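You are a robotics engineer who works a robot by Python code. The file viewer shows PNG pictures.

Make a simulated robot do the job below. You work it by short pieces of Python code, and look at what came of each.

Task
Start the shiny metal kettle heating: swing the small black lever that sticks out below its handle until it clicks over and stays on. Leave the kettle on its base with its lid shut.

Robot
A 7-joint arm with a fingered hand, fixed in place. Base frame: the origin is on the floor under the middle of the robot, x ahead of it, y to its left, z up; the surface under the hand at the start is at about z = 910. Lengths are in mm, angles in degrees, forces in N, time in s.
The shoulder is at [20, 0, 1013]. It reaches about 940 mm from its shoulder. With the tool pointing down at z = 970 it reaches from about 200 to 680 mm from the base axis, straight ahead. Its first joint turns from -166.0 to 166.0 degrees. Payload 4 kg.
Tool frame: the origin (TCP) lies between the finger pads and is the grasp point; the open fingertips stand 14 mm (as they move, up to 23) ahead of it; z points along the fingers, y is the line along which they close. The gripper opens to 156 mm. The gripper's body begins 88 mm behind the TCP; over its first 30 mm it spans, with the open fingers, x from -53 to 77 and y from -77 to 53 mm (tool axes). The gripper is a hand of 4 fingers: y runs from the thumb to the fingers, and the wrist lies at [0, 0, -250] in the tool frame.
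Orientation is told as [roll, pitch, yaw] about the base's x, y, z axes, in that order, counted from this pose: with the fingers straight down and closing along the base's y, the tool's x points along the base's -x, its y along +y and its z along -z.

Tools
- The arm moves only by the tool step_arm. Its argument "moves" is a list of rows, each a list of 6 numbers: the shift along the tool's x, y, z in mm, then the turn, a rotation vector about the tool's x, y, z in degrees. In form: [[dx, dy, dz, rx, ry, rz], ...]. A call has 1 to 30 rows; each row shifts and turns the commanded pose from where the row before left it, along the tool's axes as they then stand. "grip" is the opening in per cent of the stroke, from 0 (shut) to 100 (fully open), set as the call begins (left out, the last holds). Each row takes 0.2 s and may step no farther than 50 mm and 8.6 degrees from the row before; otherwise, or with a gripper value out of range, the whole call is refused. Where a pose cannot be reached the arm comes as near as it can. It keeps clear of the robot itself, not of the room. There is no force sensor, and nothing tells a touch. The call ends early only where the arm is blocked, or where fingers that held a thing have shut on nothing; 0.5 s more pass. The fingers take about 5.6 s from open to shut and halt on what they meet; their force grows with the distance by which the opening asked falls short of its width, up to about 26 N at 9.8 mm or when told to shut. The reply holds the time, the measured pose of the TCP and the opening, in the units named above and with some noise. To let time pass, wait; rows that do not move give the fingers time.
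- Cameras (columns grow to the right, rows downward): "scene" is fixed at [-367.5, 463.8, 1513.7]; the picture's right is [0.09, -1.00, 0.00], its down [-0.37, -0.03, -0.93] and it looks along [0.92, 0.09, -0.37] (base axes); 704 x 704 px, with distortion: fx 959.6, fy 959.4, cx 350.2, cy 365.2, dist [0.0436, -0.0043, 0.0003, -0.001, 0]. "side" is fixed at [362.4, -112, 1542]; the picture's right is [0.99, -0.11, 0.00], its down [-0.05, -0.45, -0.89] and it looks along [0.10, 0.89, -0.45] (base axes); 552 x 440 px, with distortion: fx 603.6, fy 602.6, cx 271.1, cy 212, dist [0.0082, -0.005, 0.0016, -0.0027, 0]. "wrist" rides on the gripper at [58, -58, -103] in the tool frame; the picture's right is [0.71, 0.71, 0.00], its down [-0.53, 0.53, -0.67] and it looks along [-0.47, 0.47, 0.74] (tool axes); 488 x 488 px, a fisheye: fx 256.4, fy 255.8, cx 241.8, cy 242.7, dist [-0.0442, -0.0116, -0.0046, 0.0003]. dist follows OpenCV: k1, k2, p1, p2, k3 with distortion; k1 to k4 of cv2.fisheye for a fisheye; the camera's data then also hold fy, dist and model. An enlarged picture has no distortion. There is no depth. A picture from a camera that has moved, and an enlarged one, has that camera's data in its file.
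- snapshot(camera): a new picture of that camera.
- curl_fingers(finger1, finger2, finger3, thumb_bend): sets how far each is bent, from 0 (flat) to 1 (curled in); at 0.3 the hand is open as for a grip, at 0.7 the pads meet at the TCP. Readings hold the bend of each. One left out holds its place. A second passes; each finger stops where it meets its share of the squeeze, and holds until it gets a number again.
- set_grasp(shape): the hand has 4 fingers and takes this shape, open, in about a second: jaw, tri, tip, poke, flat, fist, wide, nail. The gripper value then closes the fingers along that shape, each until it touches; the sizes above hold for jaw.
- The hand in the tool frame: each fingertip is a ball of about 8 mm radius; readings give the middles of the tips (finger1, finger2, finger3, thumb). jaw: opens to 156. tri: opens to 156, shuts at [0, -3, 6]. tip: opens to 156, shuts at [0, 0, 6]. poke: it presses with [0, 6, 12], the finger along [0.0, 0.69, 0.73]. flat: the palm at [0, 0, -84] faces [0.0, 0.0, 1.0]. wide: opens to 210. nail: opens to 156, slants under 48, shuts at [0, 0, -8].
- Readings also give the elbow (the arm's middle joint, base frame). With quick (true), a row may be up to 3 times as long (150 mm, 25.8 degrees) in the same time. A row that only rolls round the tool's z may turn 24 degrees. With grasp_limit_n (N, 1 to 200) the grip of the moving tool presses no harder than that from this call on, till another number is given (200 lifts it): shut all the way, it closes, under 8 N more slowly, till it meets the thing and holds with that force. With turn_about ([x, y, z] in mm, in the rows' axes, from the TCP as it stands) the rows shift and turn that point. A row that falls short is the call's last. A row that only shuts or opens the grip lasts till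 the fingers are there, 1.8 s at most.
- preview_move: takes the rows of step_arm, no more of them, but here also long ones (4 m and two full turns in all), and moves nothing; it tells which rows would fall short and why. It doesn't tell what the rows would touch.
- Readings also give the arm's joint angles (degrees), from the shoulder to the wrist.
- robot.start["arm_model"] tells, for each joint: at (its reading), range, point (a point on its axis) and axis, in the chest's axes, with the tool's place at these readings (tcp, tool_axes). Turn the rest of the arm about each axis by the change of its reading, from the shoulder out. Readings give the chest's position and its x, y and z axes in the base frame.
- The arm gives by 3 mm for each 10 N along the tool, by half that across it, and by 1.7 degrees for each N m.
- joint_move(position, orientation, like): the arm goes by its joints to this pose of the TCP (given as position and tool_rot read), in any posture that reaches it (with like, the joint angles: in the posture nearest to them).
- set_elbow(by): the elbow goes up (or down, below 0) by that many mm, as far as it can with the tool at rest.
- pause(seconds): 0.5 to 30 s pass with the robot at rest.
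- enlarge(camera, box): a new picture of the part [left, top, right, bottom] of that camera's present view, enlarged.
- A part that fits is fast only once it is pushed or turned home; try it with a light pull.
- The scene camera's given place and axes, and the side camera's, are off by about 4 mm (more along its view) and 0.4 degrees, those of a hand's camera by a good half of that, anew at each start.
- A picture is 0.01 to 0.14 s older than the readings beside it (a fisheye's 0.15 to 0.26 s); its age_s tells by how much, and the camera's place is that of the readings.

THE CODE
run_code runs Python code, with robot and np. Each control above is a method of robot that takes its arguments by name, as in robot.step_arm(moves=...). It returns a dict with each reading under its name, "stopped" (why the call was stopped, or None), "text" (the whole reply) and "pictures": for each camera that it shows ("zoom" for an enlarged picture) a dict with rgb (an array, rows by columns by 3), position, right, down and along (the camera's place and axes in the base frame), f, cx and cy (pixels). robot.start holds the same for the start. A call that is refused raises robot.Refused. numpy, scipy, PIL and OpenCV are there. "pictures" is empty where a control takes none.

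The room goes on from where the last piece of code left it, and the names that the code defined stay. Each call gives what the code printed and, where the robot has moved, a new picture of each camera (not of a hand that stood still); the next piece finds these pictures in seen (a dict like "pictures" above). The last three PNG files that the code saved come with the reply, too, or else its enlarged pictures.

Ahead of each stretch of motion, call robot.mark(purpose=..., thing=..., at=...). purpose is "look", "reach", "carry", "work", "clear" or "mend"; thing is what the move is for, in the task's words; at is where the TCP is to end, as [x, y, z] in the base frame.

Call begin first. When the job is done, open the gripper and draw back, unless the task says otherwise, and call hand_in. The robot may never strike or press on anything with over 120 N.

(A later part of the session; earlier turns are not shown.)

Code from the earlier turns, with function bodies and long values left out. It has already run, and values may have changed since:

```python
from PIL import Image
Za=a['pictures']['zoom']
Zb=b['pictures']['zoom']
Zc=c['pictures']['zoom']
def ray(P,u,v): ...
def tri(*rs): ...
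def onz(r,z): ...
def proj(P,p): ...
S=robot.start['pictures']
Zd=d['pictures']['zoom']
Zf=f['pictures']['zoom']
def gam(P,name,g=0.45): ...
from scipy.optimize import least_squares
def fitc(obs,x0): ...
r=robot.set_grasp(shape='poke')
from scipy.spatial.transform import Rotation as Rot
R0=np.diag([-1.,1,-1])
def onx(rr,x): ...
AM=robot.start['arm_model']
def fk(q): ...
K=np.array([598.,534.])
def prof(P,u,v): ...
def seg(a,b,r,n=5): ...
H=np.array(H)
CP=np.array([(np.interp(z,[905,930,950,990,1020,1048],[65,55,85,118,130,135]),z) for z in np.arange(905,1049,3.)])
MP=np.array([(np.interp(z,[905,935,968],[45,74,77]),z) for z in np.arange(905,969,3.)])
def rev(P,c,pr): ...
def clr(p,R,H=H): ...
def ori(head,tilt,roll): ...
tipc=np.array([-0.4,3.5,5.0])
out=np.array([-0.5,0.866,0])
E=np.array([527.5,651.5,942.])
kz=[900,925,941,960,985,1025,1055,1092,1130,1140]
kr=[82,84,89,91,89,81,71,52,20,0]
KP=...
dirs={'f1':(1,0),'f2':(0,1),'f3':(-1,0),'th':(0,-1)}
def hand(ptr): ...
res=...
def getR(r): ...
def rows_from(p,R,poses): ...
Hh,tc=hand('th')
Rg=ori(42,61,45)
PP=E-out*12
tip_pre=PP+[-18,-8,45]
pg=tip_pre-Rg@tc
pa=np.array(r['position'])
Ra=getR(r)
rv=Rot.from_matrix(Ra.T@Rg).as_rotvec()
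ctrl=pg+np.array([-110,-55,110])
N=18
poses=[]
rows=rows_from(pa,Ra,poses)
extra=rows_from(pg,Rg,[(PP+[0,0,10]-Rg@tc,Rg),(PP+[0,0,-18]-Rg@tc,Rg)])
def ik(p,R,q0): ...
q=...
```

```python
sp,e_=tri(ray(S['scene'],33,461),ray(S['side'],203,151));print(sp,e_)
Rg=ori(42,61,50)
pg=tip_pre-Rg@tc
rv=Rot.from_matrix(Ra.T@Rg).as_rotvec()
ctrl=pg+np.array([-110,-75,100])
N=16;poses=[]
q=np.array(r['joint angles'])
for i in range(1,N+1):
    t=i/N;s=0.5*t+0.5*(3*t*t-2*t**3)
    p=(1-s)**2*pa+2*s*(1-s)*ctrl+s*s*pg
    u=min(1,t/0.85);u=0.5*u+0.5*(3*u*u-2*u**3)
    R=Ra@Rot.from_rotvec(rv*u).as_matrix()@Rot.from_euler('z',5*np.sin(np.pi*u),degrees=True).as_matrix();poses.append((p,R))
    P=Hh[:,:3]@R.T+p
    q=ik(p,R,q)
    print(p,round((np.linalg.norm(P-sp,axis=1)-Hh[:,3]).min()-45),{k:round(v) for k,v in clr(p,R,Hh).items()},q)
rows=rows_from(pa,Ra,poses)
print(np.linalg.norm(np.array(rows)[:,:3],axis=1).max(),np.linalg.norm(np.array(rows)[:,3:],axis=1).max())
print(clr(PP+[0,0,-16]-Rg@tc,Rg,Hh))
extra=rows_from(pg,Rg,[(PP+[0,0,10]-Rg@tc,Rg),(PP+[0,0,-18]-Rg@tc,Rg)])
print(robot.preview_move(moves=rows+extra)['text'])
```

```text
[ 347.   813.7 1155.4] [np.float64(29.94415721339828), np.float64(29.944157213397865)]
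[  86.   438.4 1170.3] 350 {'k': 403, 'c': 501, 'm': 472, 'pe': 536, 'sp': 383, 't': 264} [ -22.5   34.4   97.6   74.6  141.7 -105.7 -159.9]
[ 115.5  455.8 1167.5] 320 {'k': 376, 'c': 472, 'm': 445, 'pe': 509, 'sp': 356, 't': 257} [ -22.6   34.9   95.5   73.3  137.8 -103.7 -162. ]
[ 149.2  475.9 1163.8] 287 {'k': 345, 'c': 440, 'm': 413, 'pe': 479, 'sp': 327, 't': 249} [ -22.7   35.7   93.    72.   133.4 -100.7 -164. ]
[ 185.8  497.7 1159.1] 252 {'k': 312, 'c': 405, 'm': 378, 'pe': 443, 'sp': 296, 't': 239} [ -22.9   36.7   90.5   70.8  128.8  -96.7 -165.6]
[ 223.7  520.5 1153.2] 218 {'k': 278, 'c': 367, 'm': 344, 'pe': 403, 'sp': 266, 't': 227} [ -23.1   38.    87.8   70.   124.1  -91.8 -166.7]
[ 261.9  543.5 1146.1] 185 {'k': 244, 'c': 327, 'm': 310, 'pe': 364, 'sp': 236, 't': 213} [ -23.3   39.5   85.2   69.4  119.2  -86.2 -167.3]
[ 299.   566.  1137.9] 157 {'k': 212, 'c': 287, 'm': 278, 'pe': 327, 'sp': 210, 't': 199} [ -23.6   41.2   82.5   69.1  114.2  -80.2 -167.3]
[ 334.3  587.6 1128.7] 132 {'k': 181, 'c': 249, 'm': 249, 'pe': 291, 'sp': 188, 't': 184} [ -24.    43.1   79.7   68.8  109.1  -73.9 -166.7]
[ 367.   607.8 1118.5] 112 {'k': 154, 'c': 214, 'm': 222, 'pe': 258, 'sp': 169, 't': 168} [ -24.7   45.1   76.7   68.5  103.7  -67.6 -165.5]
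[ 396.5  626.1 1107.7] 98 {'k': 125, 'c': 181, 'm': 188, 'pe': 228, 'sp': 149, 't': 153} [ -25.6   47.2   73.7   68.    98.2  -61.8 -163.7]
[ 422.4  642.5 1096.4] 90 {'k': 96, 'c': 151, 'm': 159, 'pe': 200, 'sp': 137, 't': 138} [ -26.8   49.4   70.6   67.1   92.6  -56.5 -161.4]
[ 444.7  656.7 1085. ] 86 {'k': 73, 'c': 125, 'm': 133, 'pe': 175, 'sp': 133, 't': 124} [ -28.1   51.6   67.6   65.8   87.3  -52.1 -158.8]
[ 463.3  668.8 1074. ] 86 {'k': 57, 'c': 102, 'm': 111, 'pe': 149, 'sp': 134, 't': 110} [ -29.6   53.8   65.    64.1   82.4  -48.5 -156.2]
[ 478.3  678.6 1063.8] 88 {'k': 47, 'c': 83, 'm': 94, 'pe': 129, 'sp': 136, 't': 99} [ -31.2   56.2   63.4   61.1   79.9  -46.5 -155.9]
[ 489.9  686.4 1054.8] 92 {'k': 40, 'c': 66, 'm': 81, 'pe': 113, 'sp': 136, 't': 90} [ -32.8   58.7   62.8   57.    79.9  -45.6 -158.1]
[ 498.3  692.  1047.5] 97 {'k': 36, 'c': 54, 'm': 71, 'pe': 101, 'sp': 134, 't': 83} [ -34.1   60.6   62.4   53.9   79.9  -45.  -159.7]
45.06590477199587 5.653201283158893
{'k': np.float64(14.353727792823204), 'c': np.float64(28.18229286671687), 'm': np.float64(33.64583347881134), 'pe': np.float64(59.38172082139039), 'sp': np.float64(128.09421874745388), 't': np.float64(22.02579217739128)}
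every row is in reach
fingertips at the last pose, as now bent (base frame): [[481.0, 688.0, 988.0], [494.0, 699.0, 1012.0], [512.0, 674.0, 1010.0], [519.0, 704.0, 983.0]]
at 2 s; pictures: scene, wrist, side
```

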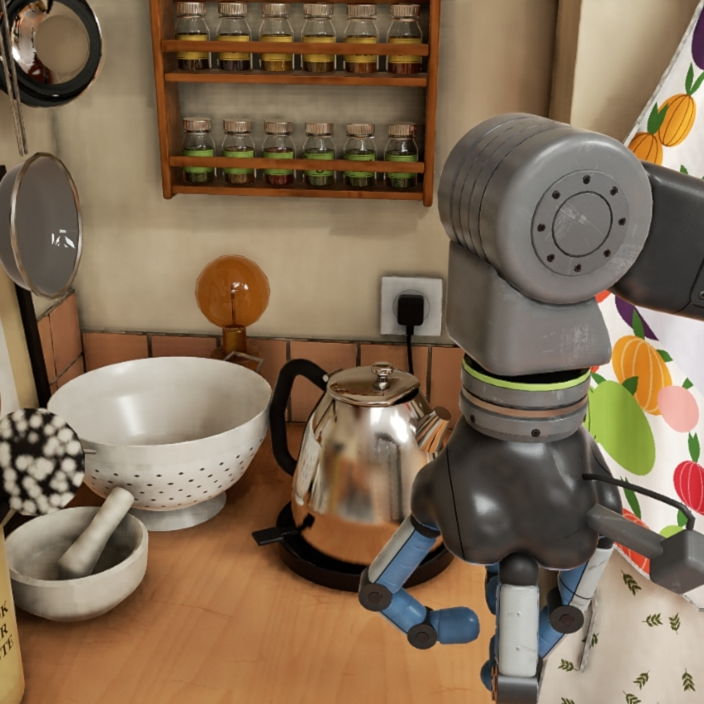

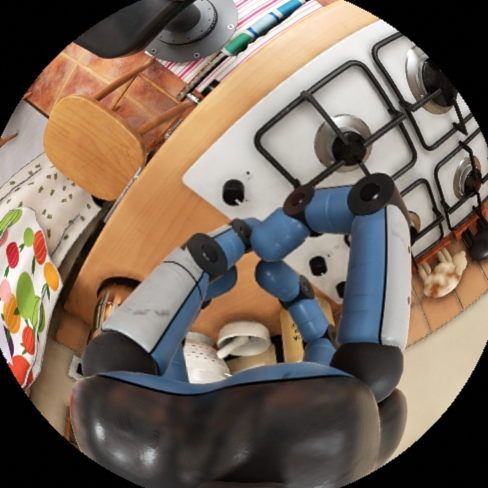

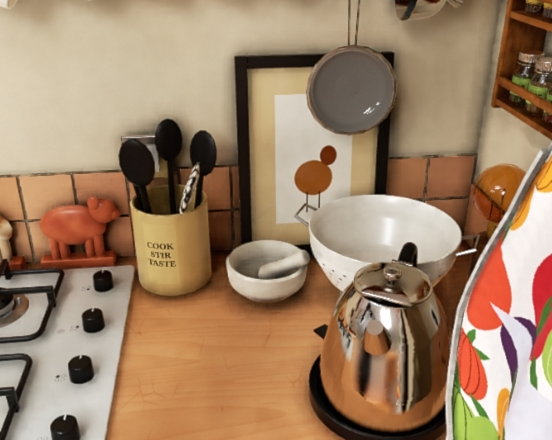

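```python
robot.mark(purpose='reach',thing='small black lever of the kettle',at=[float(x) for x in pg])
r=robot.curl_fingers(thumb_bend=0.3);print(r['text'])
assert np.linalg.norm(np.array(r['fingertips'][3])-tc)<8
r=robot.step_arm(moves=rows);print(r['text'])
pc,Rc=pg.copy(),Rg.copy()
def tip(r): return np.array(r['position'])+getR(r)@np.array(r['fingertips'][3])
print(tip(r),np.degrees(Rot.from_matrix(getR(r).T@Rg).magnitude()))
```

```text
time: 3.0
position: [62.2, 424.3, 1172.1]
tool_rot: [0.0, 0.0, 0.0]
finger_gap: 74.8
shape: fingers
bend: [0.76, 0.77, 0.76, 0.3]
fingertips: [[23.4, -0.3, -31.6], [0.0, 22.9, -32.1], [-22.5, -0.1, -32.3], [-0.1, -75.1, 11.4]]
joint angles: [-22.2, 33.9, 99.5, 76.0, 144.9, -106.8, -157.9]
elbow: [170.5, 101.7, 1287.6]
chest position: [0.2, 0.2, 1013.6]
chest axes: [[1.0, 0.0, 0.0], [0.0, 1.0, 0.0], [0.0, 0.0, 1.0]]
Traceback (most recent call last):
  File "code11", line 4, in <module>
    assert np.linalg.norm(np.array(r['fingertips'][3])-tc)<8
           ^^^^^^^^^^^^^^^^^^^^^^^^^^^^^^^^^^^^^^^^^^^^^^^^^
AssertionError
at 3 s; pictures: scene, wrist, side
```

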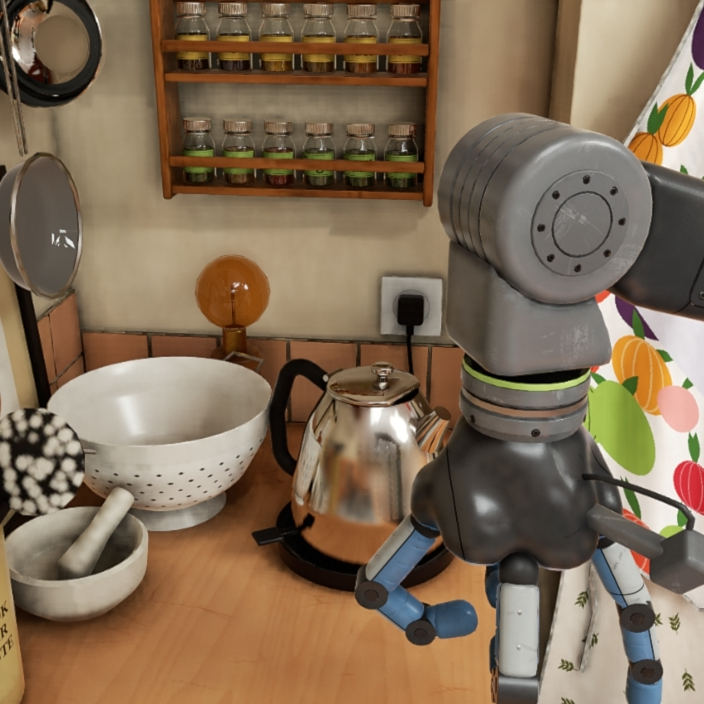

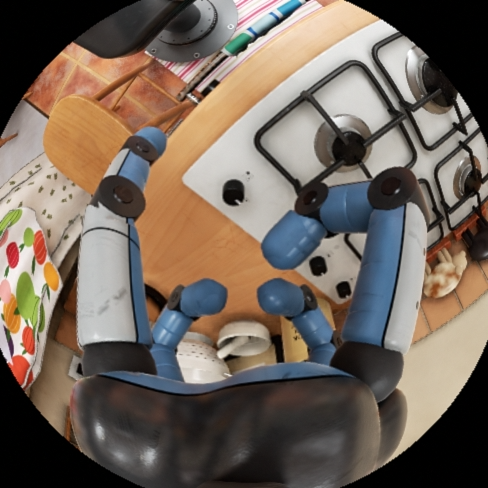

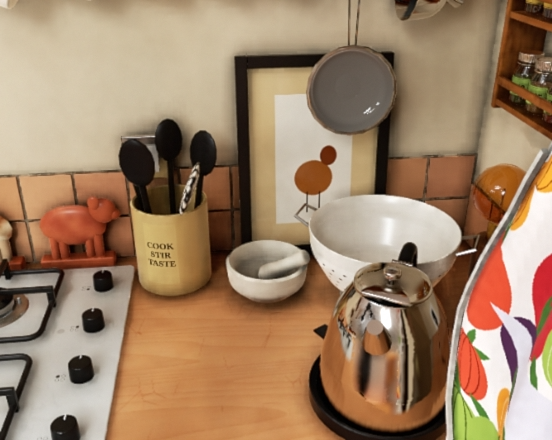

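```python
tc=np.array([-0.1,-75.1,11.4])
Hh=[]
for n,(dx,dy) in dirs.items():
    ps=[(43,-100),(44,-88),(67,-39),(72,-13)] if n=='th' else [(43,-100),(44,-88),(72,-43),(45,-20),(22,-32)]
    ps=[(a*dx,a*dy,b) for a,b in ps]
    for a,b in zip(ps,ps[1:]):Hh+=seg(a,b,12,4)
Hh=np.array(Hh+[np.r_[0,0,-105,50]]+seg((0,0,-135),(0,0,-180),36,3)+seg((0,0,-200),(0,0,-250),52,3)+[np.r_[62,-62,-108,24]])
Rg=ori(40,60,49)
cend=clr(PP+[0,0,-16]-Rg@tc,Rg,Hh);print(cend)
pg=tip_pre-Rg@tc
rv=Rot.from_matrix(Ra.T@Rg).as_rotvec()
ctrl=pg+np.array([-110,-70,100])
N=16;poses=[];mn=1e9
for i in range(1,N+1):
    t=i/N;s=0.5*t+0.5*(3*t*t-2*t**3)
    p=(1-s)**2*pa+2*s*(1-s)*ctrl+s*s*pg
    u=min(1,t/0.85);u=0.5*u+0.5*(3*u*u-2*u**3)
    R=Ra@Rot.from_rotvec(rv*u).as_matrix()@Rot.from_euler('z',5*np.sin(np.pi*u),degrees=True).as_matrix();poses.append((p,R))
    mn=min(mn,min(clr(p,R,Hh).values()))
rows=rows_from(pa,Ra,poses)
extra=rows_from(pg,Rg,[(PP+[0,0,10]-Rg@tc,Rg),(PP+[0,0,-18]-Rg@tc,Rg)])
tx=robot.preview_move(moves=rows+extra)['text'];print(tx,mn)
def tip(r): return np.array(r['position'])+getR(r)@np.array(r['fingertips'][3])
if tx.startswith('every row') and mn>25 and min(cend.values())>10:
    robot.mark(purpose='reach',thing='small black lever of the kettle',at=[float(x) for x in pg])
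    r=robot.step_arm(moves=rows);print(r['text'])
    pc,Rc=pg.copy(),Rg.copy()
    print(pg,tip(r),np.degrees(Rot.from_matrix(getR(r).T@Rg).magnitude()))
```

```text
{'k': np.float64(11.250058341664761), 'c': np.float64(36.23864874457435), 'm': np.float64(42.1365918058484), 'pe': np.float64(64.16642101230237), 'sp': np.float64(128.4401013442839), 't': np.float64(20.169336395203686)}
every row is in reach
fingertips at the last pose, as now bent (base frame): [[477.0, 681.0, 981.0], [491.0, 690.0, 1009.0], [511.0, 664.0, 1007.0], [533.0, 640.0, 922.0]] 33.83512047716144
time: 6.8
position: [497.1, 681.0, 1041.5]
tool_rot: [52.6, -34.6, -26.6]
finger_gap: 84.9
shape: fingers
bend: [0.76, 0.77, 0.76, 0.31]
fingertips: [[23.4, -0.3, -31.6], [0.0, 22.9, -32.1], [-22.5, -0.1, -32.3], [0.1, -90.5, 4.9]]
joint angles: [-33.3, 59.4, 61.7, 56.5, 79.7, -46.6, -157.7]
elbow: [243.9, 188.3, 1164.6]
joints allow a turn about the tool's z of: [340.0, -10.0]
chest position: [0.2, 0.2, 1013.6]
chest axes: [[1.0, 0.0, 0.0], [0.0, 1.0, 0.0], [0.0, 0.0, 1.0]]
[ 497.9  682.8 1041.7] [512.2 616.3 979.8] 0.0867756596547973
at 7 s; pictures: scene, wrist, side
```

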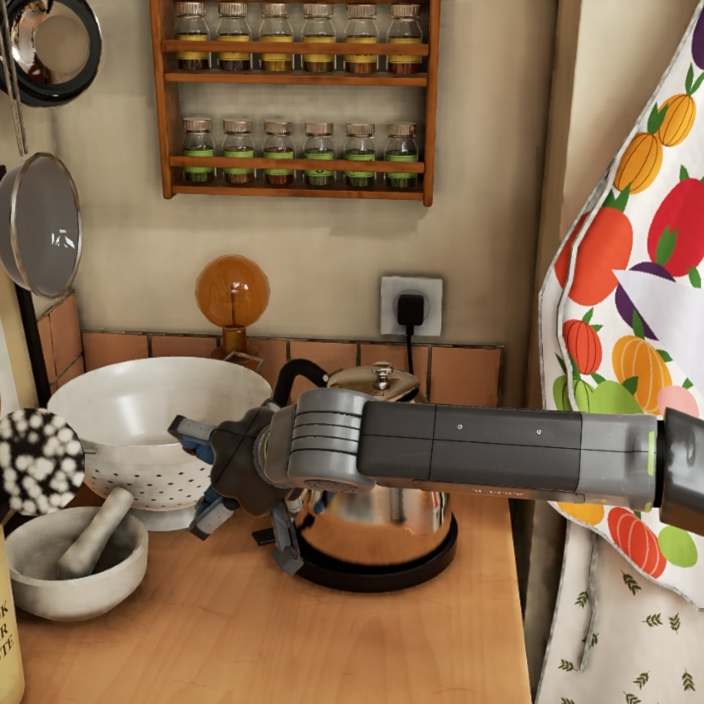

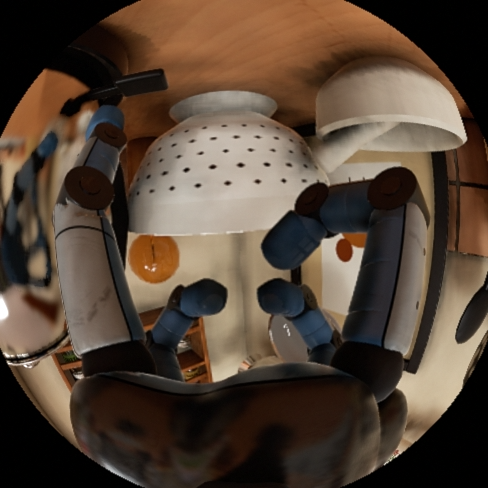

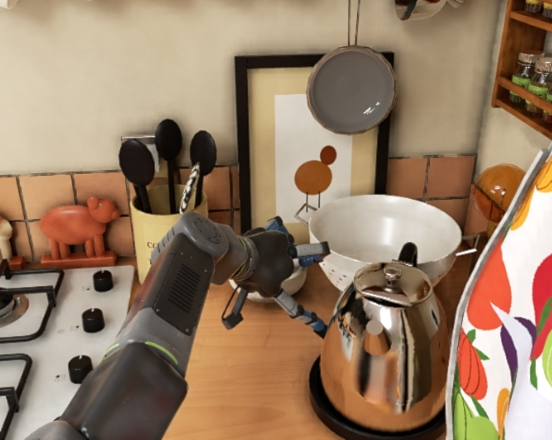

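```python
w=robot.enlarge(camera='wrist',box=[60,40,190,170]);W1=w['pictures']['zoom'];print(w['text'])
print({k:v for k,v in W1.items() if k!='rgb'})
S1=robot.enlarge(camera='scene',box=[220,470,340,590])['pictures']['zoom']
D1=robot.enlarge(camera='side',box=[265,275,365,355])['pictures']['zoom']
gam(W1,'w1.png',.55);gam(S1,'s1.png',.6);gam(D1,'d1.png',.6)
for n,p in [('D',[517.5,645.2,940.3]),('A',[537.8,657.5,941]),('tip',tip(r))]:print(n,proj(W1,p),proj(S1,p),proj(D1,p))
```

```text
0.98 times; it has an f, cx and cy of its own
{'position': array([ 394.2,  603.2, 1020.6]), 'right': array([-0.6,  0.8,  0.1]), 'down': array([-0.1, -0.2,  1. ]), 'along': array([0.8, 0.6, 0.2]), 'f': 252.5, 'cx': 541.3, 'cy': 541.3, 'age_s': 0.198}
D [425.5 296.5] [234.7 439. ] [270.7 302.8]
A [441.1 333.1] [189.6 374.1] [332.  269.6]
tip [361.8 383.8] [378.6 276.7] [274.7 254.2]
at 7 s; pictures: w1.png, s1.png, d1.png
```

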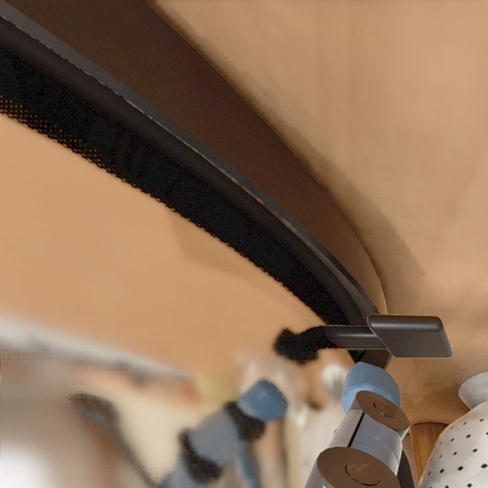

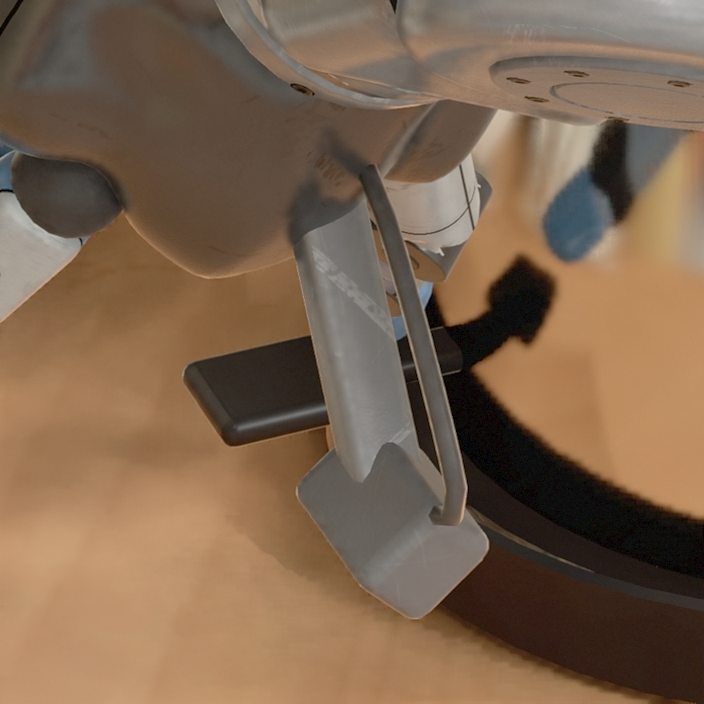

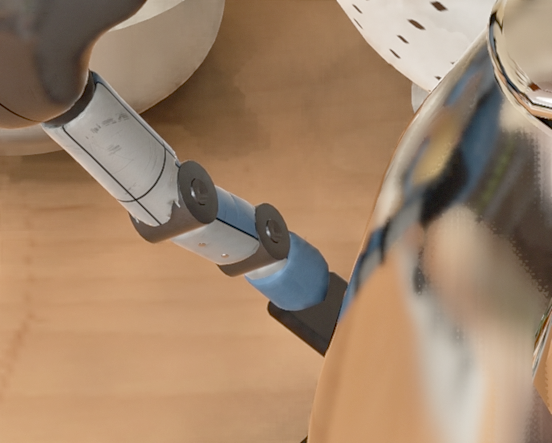

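```python
W2=robot.enlarge(camera='wrist',box=[105,55,175,125])['pictures']['zoom']
W3=robot.enlarge(camera='wrist',box=[80,95,140,155])['pictures']['zoom']
sn=robot.snapshot(camera='wrist');print(sn['text']);WF=sn['pictures']['wrist']
gam(W2,'w2.png',.55);gam(W3,'w3.png',.55)
im=(255*(WF['rgb']/255.)**.55).astype(np.uint8)
Image.fromarray(im[40:180,50:190]).resize((840,840),Image.BICUBIC).save('wf.png')
import cv2
def projf(P,p):
    q=np.array(p,float)-P['position'];v=np.array([q@P['right'],q@P['down'],q@P['along']])
    th=np.arctan2(np.hypot(v[0],v[1]),v[2]);k=P['dist'];td=th*(1+k[0]*th**2+k[1]*th**4+k[2]*th**6+k[3]*th**8)
    return np.array([P['cx'],P['cy']])+np.array([P['f'],P['fy']])*td*v[:2]/np.hypot(v[0],v[1])
for n,p in [('D',[517.5,645.2,940.3]),('A',[537.8,657.5,941]),('tip',tip(r))]:print(n,proj(W2,p),proj(W3,p),(projf(WF,p)-[50,40]+.5)*6)
```

```text
taken
D [326.  140.2] [ 474.2 -119.9] [633.8 122.2]
A [373.4 251.8] [537.2  28.7] [673.3 223.7]
tip [132.1 405.8] [216.  233.8] [304.1 475.3]
at 7 s; pictures: w2.png, w3.png, wf.png
```

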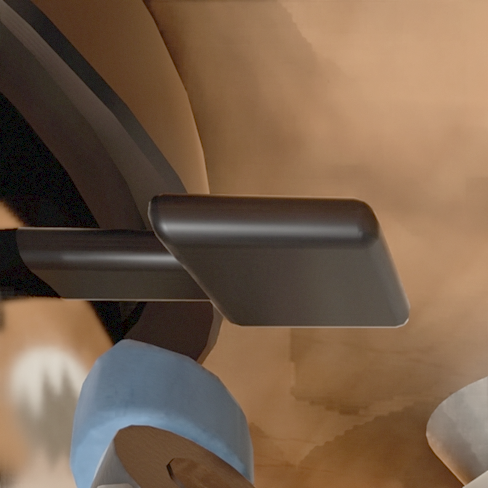

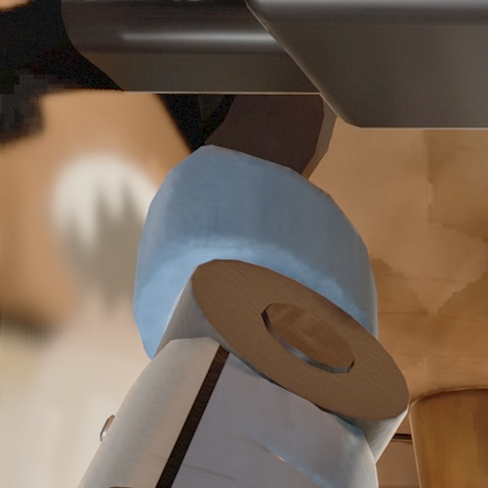

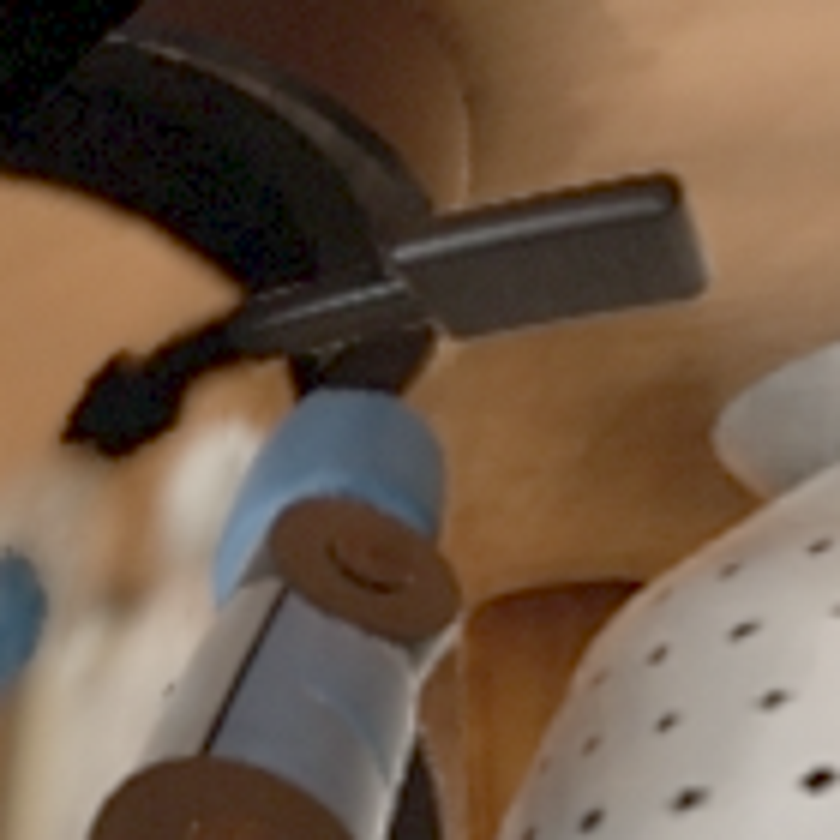

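```python
cor={'D':((364,220),(148,390),(200,201)),'A':((397,309),(82,289),(250,175)),'C':((163,217),(368,338),None),'B':((238,309),(302,242),None)}
T0=tip(r)
def shift(P,uv):
    o,d=ray(P,*uv);return T0-(o+d*((T0-o)@d))
sw,ss,sd=shift(W3,(240,235)),shift(S1,(388,290)),shift(D1,(302,284));print(sw,ss,sd)
def sh(rr,s):return rr[0]+s,rr[1]
C={}
for n,(a_,b_,c_) in cor.items():
    print(n,'raw w+scene',tri(ray(W2,*a_),ray(Zf,*b_)))
    rs=[sh(ray(W2,*a_),sw),sh(ray(Zf,*b_),ss)]
    print('   corr',tri(*rs))
    if c_: rs.append(sh(ray(Zb,*c_),sd));print('   corr3',tri(*rs))
for z in (944,946,948,950):
    Q={n:onz(ray(W2,*v[0]),z) for n,v in cor.items()};Q2={n:onz(ray(Zf,*v[1]),z) for n,v in cor.items()}
    print(z,Q,np.linalg.norm(Q['D']-Q['C']),np.linalg.norm(Q['D']-Q['A']),'| scene',np.linalg.norm(Q2['D']-Q2['C']),np.linalg.norm(Q2['D']-Q2['A']))
```

```text
[ 0.3 -1.8  0.1] [1.  1.7 2.1] [-6.7  6.2  6. ]
D raw w+scene (array([484.7, 638. , 965.3]), [np.float64(2.200196589529259), np.float64(2.200196589529032)])
   corr (array([507.9, 644.4, 952.6]), [np.float64(1.7367930035583952), np.float64(1.7367930035583001)])
   corr3 (array([510.6, 645. , 950.4]), [np.float64(2.1401300350713486), np.float64(1.4460000705158365), np.float64(1.00738636950119)])
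A raw w+scene (array([505.7, 648.8, 963.1]), [np.float64(1.7266781737725503), np.float64(1.726678173772435)])
   corr (array([524.3, 654.3, 954.1]), [np.float64(1.7134608336469082), np.float64(1.7134608336469481)])
   corr3 (array([528.7, 655.4, 951.2]), [np.float64(2.114005941165613), np.float64(1.5489778988377982), np.float64(0.9779101018750193)])
C raw w+scene (array([463.1, 613.2, 984.2]), [np.float64(1.5751755574833355), np.float64(1.5751755574835173)])
   corr (array([485. , 616.8, 973.1]), [np.float64(0.21648626060080361), np.float64(0.21648626060064866)])
B raw w+scene (array([495.9, 625. , 974.3]), [np.float64(0.9356307664008543), np.float64(0.9356307664006523)])
   corr (array([517. , 629.2, 964.4]), [np.float64(0.37885818160744494), np.float64(0.378858181607555)])
944 {'D': array([525.3, 651.9, 944. ]), 'A': array([547.2, 664.1, 944. ]), 'C': array([539.6, 627.6, 944. ]), 'B': array([561.1, 640.6, 944. ])} 28.20354584572595 25.069028483805848 | scene 25.275753080634615 22.218875342908945
946 {'D': array([521.9, 650.7, 946. ]), 'A': array([543.2, 662.5, 946. ]), 'C': array([535.8, 627. , 946. ]), 'B': array([556.8, 639.6, 946. ])} 27.46716083669918 24.414484659163424 | scene 25.187019525849262 22.14087332309881
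948 {'D': array([518.4, 649.4, 948. ]), 'A': array([539.2, 660.9, 948. ]), 'C': array([532. , 626.3, 948. ]), 'B': array([552.4, 638.6, 948. ])} 26.730775827672403 23.759940834520954 | scene 25.098285971063806 22.062871303288674
950 {'D': array([515. , 648.1, 950. ]), 'A': array([535.2, 659.3, 950. ]), 'C': array([528.2, 625.7, 950. ]), 'B': array([548. , 637.7, 950. ])} 25.994390818645627 23.105397009878434 | scene 25.009552416278353 21.984869283478538
at 7 s; pictures: none, as the robot has not moved
```

```python
K=np.array([591.,534.])
PP=np.array([526.,641.5,953.5])
T0=tip(r)
def go(ds):
    global pc
    poses=[(pc+np.array(d,float),Rc) for d in ds]
    rr=robot.step_arm(moves=rows_from(pc,Rc,poses));pc=poses[-1][0];return rr
tg=[T0+(PP-T0)*[.45,.45,0]+[0,0,-2],T0+(PP-T0)*[.85,.85,0]+[0,0,-6],PP+[0,0,15],PP+[0,0,10],PP+[0,0,5],PP+[0,0,1]]
ds=[t-T0 for t in tg]
robot.mark(purpose='work',thing='small black lever of the kettle',at=[float(x) for x in pc+ds[-1]])
r=go(ds);print(r['text']);print(pc,tip(r))
def look():
    global W,Sx,Dx
    W=robot.enlarge(camera='wrist',box=[60,70,160,170])['pictures']['zoom']
    Sx=robot.enlarge(camera='scene',box=[220,480,340,600])['pictures']['zoom']
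    Dx=robot.enlarge(camera='side',box=[285,290,375,380])['pictures']['zoom']
    im=(255*(W['rgb']/255.)**.55).astype(np.uint8);Image.fromarray(im[::-1,::-1]).save('w.png')
    gam(Sx,'s.png',.6);gam(Dx,'d.png',.6)
look()
```

```text
time: 8.6
position: [512.4, 707.4, 1014.0]
tool_rot: [52.7, -34.8, -26.5]
finger_gap: 86.7
shape: fingers
bend: [0.76, 0.77, 0.76, 0.3]
fingertips: [[23.4, -0.3, -31.6], [0.0, 22.9, -32.1], [-22.5, -0.1, -32.3], [-0.7, -92.3, 5.2]]
joint angles: [-39.5, 66.1, 60.3, 44.6, 79.9, -45.1, -162.8]
elbow: [234.4, 219.4, 1125.5]
joints allow a turn about the tool's z of: [340.0, -10.0]
chest position: [0.2, 0.2, 1013.6]
chest axes: [[1.0, 0.0, 0.0], [0.0, 1.0, 0.0], [0.0, 0.0, 1.0]]
[ 511.7  707.9 1016.4] [528.9 641.3 951.5]
at 9 s; pictures: scene, wrist, side, w.png, s.png, d.png
```

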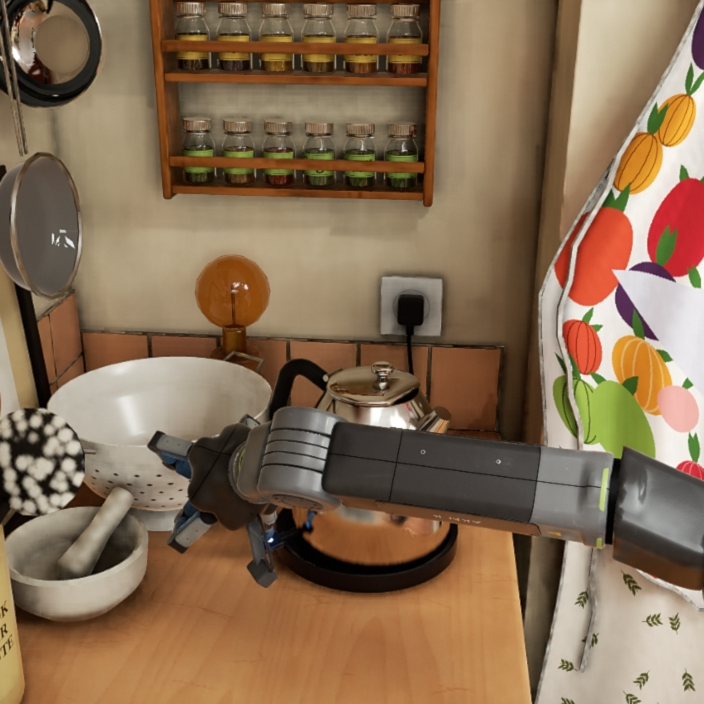

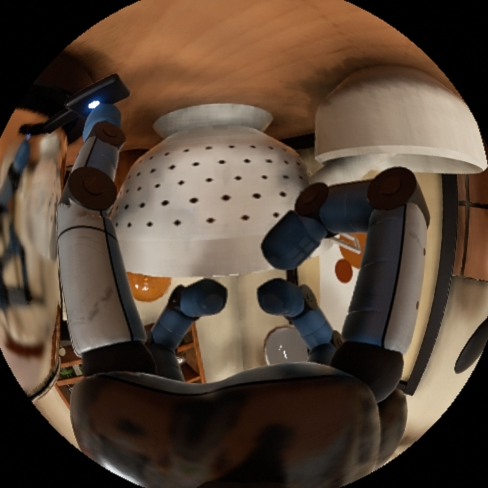

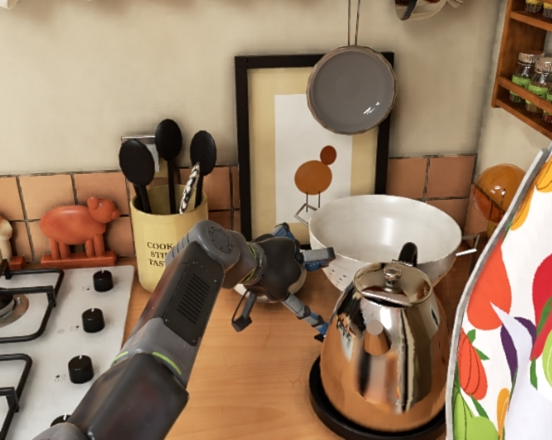

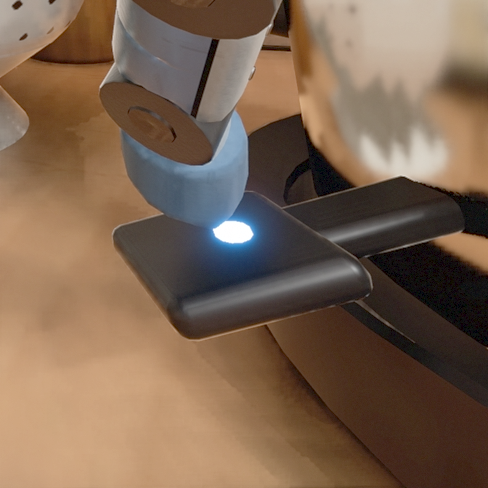

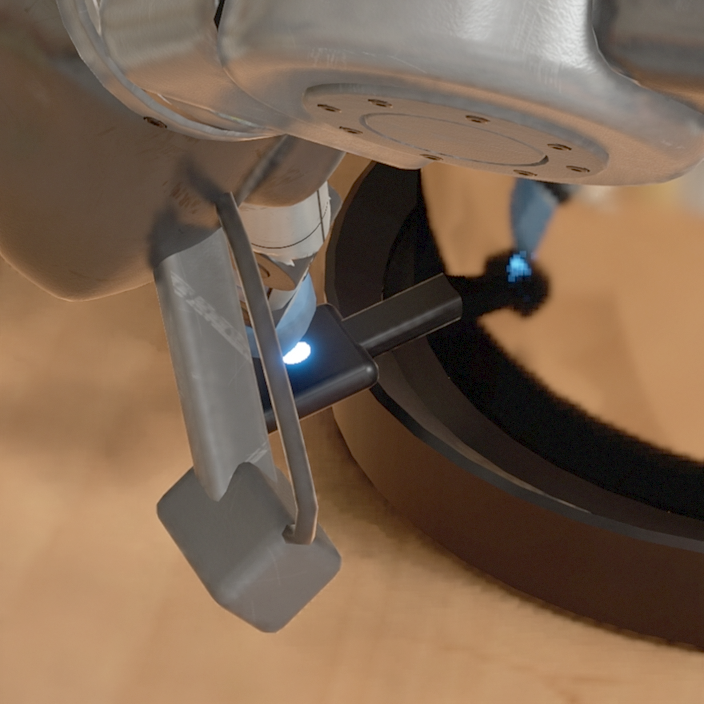

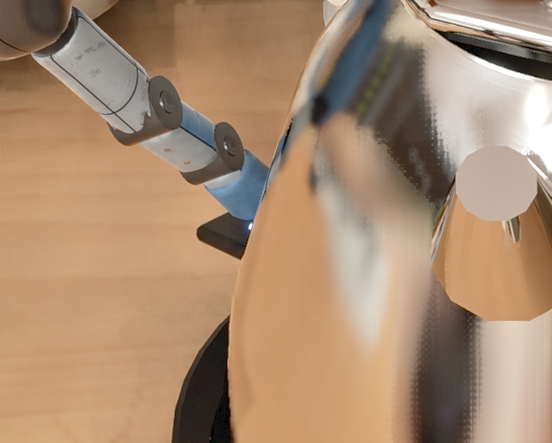

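```python
robot.mark(purpose='work',thing='small black lever of the kettle',at=[float(x) for x in pc+[0,0,-3]])
r=go([[0,0,-3]]);print(r['text']);print(pc,tip(r))
look()
```

```text
time: 9.4
position: [510.6, 708.5, 1012.6]
tool_rot: [52.6, -34.5, -26.5]
finger_gap: 84.8
shape: fingers
bend: [0.76, 0.77, 0.76, 0.31]
fingertips: [[23.4, -0.3, -31.6], [0.0, 22.9, -32.1], [-22.5, -0.1, -32.3], [-0.4, -90.2, 4.7]]
joint angles: [-39.3, 66.0, 60.0, 45.2, 79.6, -44.9, -162.0]
elbow: [232.7, 219.2, 1131.5]
joints allow a turn about the tool's z of: [340.0, -10.0]
chest position: [0.2, 0.2, 1013.6]
chest axes: [[1.0, 0.0, 0.0], [0.0, 1.0, 0.0], [0.0, 0.0, 1.0]]
[ 511.7  707.9 1013.4] [525.9 643.8 951.4]
at 9 s; pictures: scene, wrist, side, w.png, s.png, d.png
```

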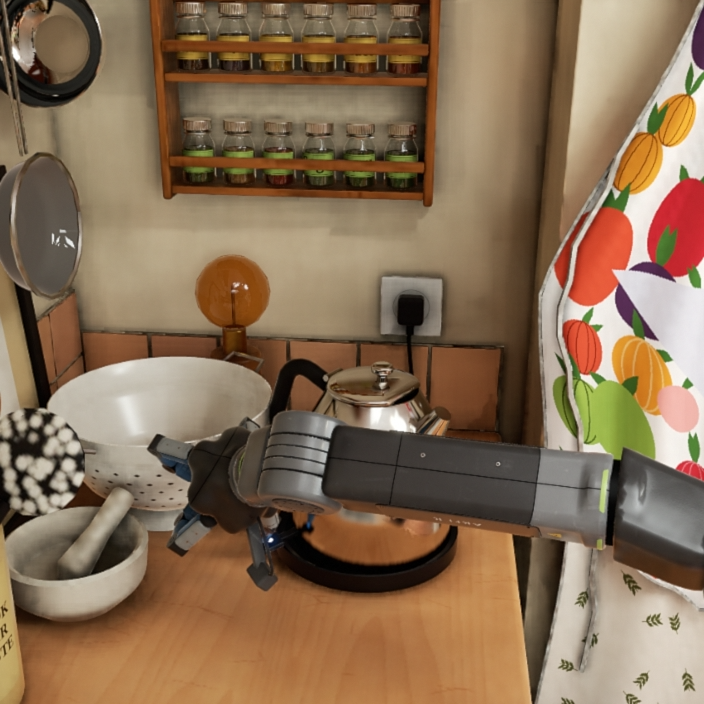

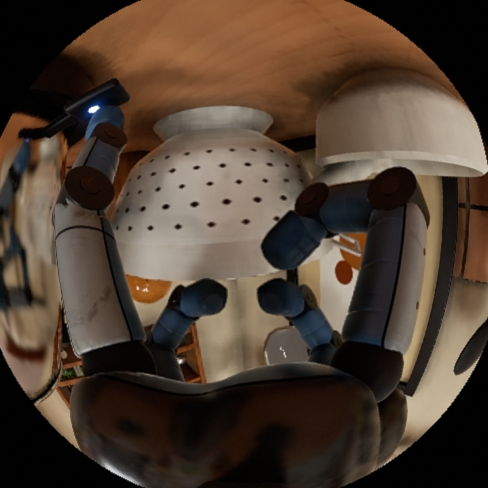

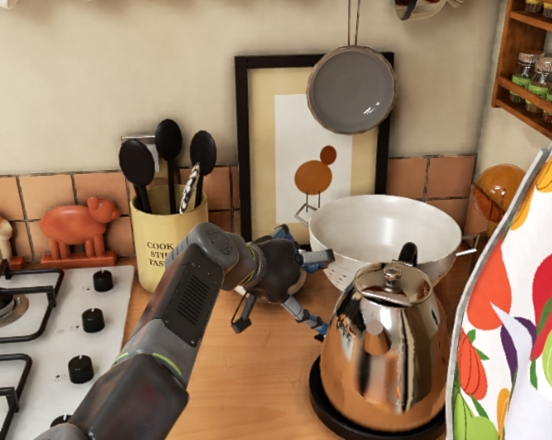

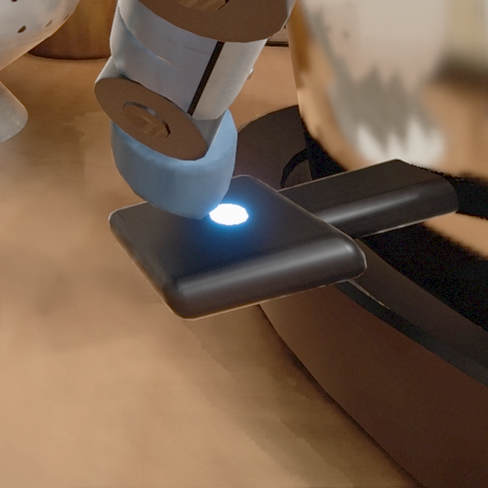

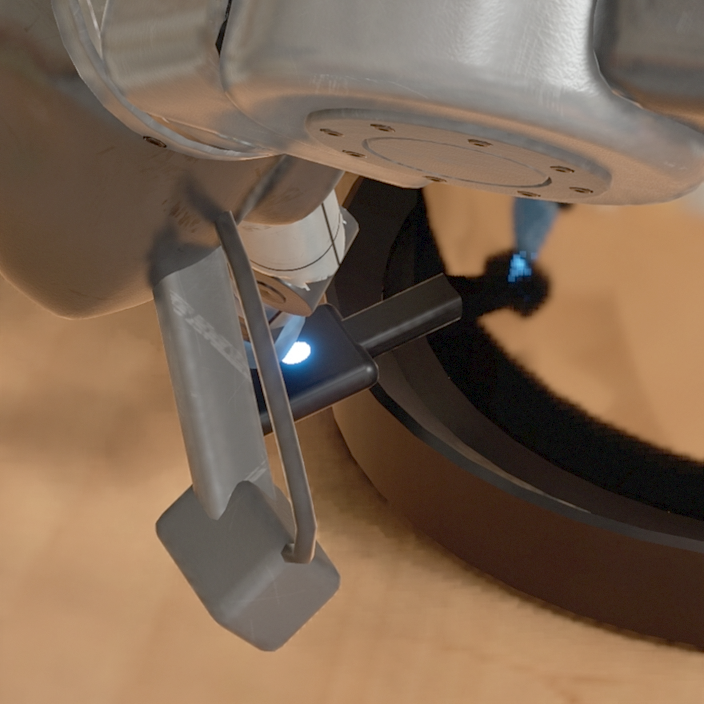

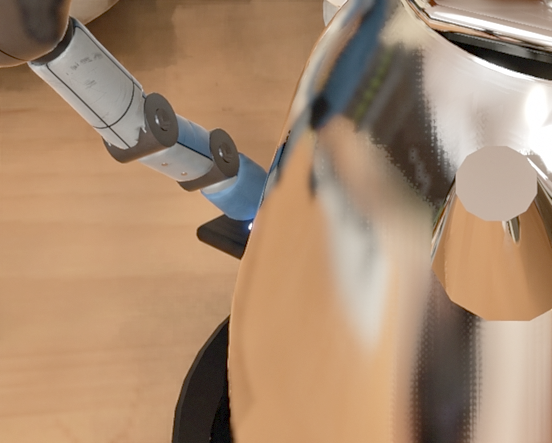

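```python
ds=[[-2,-1,10],[-10,-5,28],[-28,-16,52],[-54,-33,76],[-80,-51,96],[-100,-66,110],[-110,-73,117]]
print([round(min(clr(pc+np.array(d),Rc,Hh).values())) for d in ds])
tx=robot.preview_move(moves=rows_from(pc,Rc,[(pc+np.array(d,float),Rc) for d in ds]))['text'];print(tx)
assert tx.startswith('every row')
robot.mark(purpose='clear',thing='small black lever of the kettle',at=[float(x) for x in pc+ds[-1]])
r=go(ds);print(r['text'])
if r['stopped'] is None:
    r=robot.set_grasp(shape='jaw');print(r['text'])
A1=robot.enlarge(camera='scene',box=[230,480,350,600])['pictures']['zoom']
B1=robot.enlarge(camera='side',box=[285,290,375,380])['pictures']['zoom']
D2=robot.enlarge(camera='side',box=[210,180,480,440])['pictures']['zoom']
Image.fromarray(np.hstack([Za['rgb'],A1['rgb']])).save('a.png')
Image.fromarray(np.hstack([Zb['rgb'],B1['rgb']])).save('b.png')
Image.fromarray(np.hstack([Zd['rgb'],D2['rgb']])).save('c.png')
```

```text
[28, 41, 50, 65, 86, 104, 114]
every row is in reach
fingertips at the last pose, as now bent (base frame): [[363.0, 625.0, 1132.0], [377.0, 634.0, 1160.0], [397.0, 608.0, 1158.0], [417.0, 570.0, 1068.0]]
time: 11.3
position: [403.2, 636.4, 1132.6]
tool_rot: [52.6, -34.5, -26.5]
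finger_gap: 84.8
shape: fingers
bend: [0.76, 0.77, 0.76, 0.31]
fingertips: [[23.4, -0.3, -31.6], [0.0, 22.9, -32.1], [-22.5, -0.1, -32.3], [-0.4, -90.2, 4.7]]
joint angles: [-26.0, 42.1, 68.0, 74.9, 86.9, -54.1, -151.2]
elbow: [214.1, 130.8, 1243.3]
joints allow a turn about the tool's z of: [360.0, -20.0]
chest position: [0.2, 0.2, 1013.6]
chest axes: [[1.0, 0.0, 0.0], [0.0, 1.0, 0.0], [0.0, 0.0, 1.0]]
time: 12.2
position: [403.1, 636.8, 1132.5]
tool_rot: [52.6, -34.5, -26.5]
finger_gap: 148.4
shape: jaw
bend: [0.31, 0.31, 0.31, 0.32]
fingertips: [[84.1, -0.4, 6.7], [0.2, 84.8, 7.2], [-83.8, 0.5, 7.0], [-0.2, -85.7, 5.9]]
joint angles: [-26.0, 42.2, 68.0, 74.8, 87.0, -54.1, -151.3]
elbow: [211.6, 133.2, 1246.2]
chest position: [0.2, 0.2, 1013.6]
chest axes: [[1.0, 0.0, 0.0], [0.0, 1.0, 0.0], [0.0, 0.0, 1.0]]
at 12 s; pictures: scene, wrist, side, a.png, b.png, c.png
```

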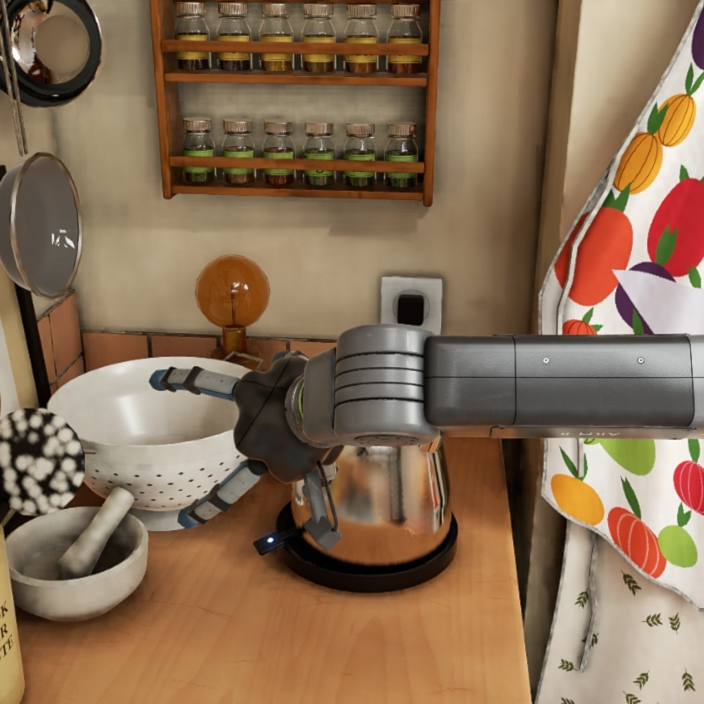

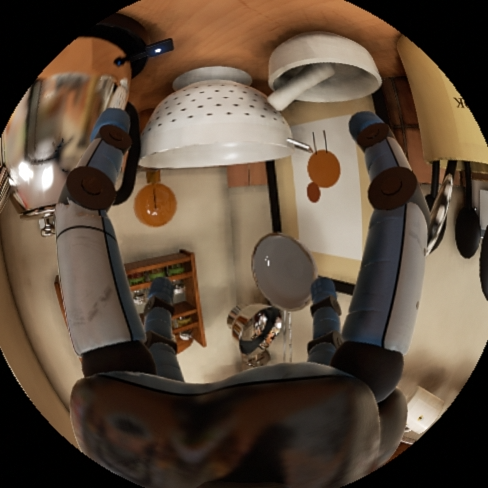

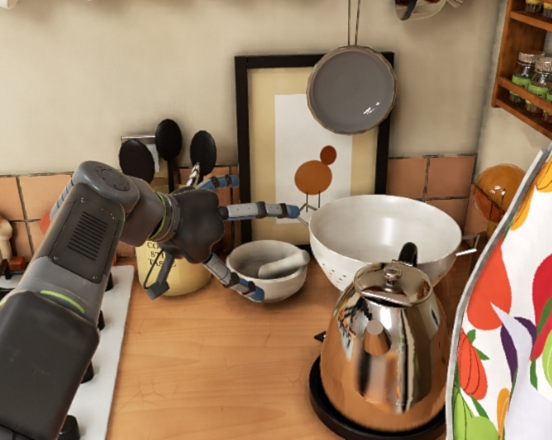

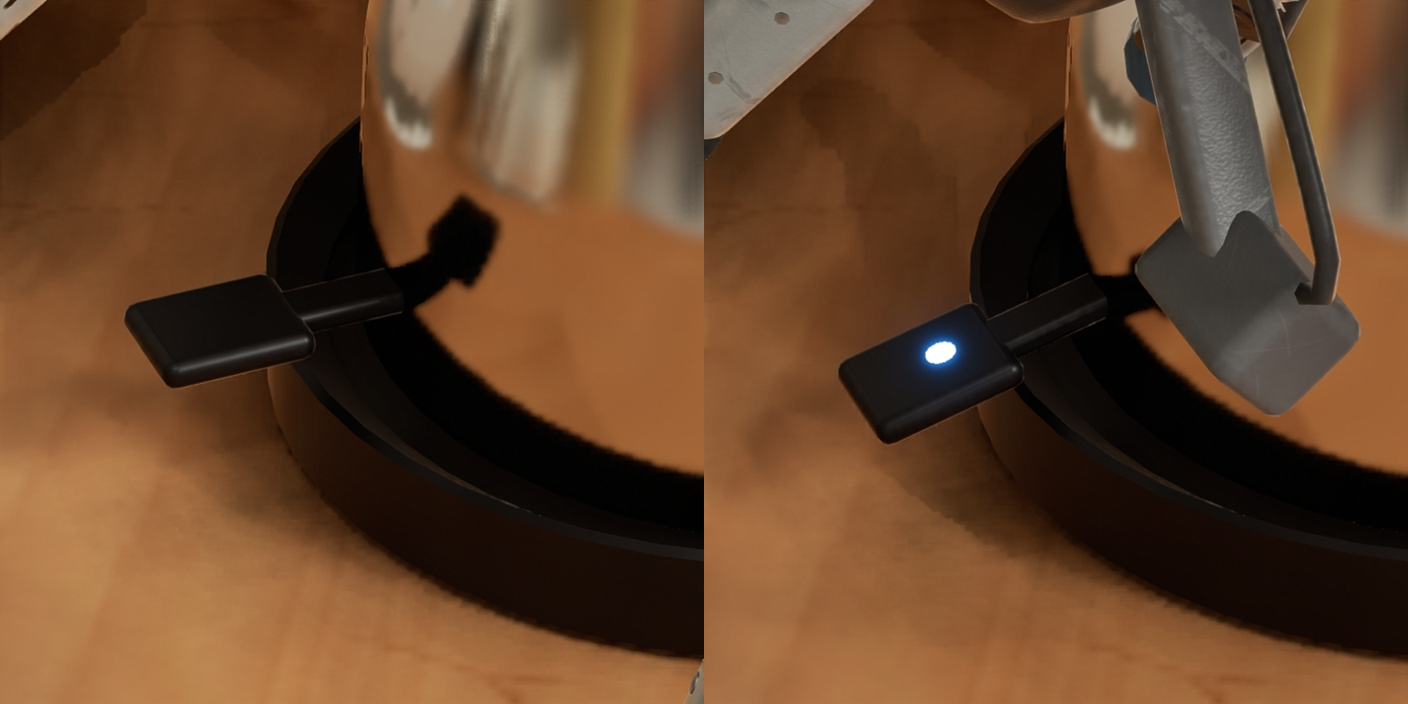

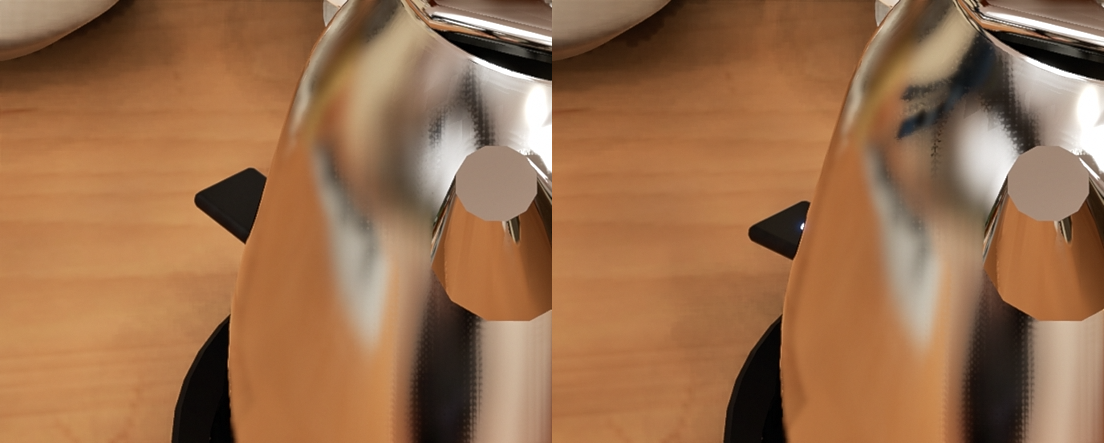

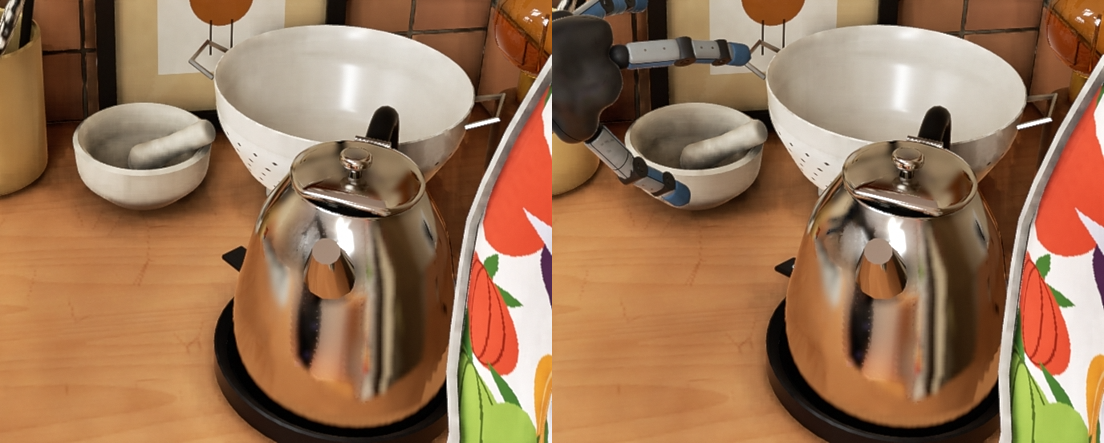

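Request:
hand_in()

```text
Handed in.
```

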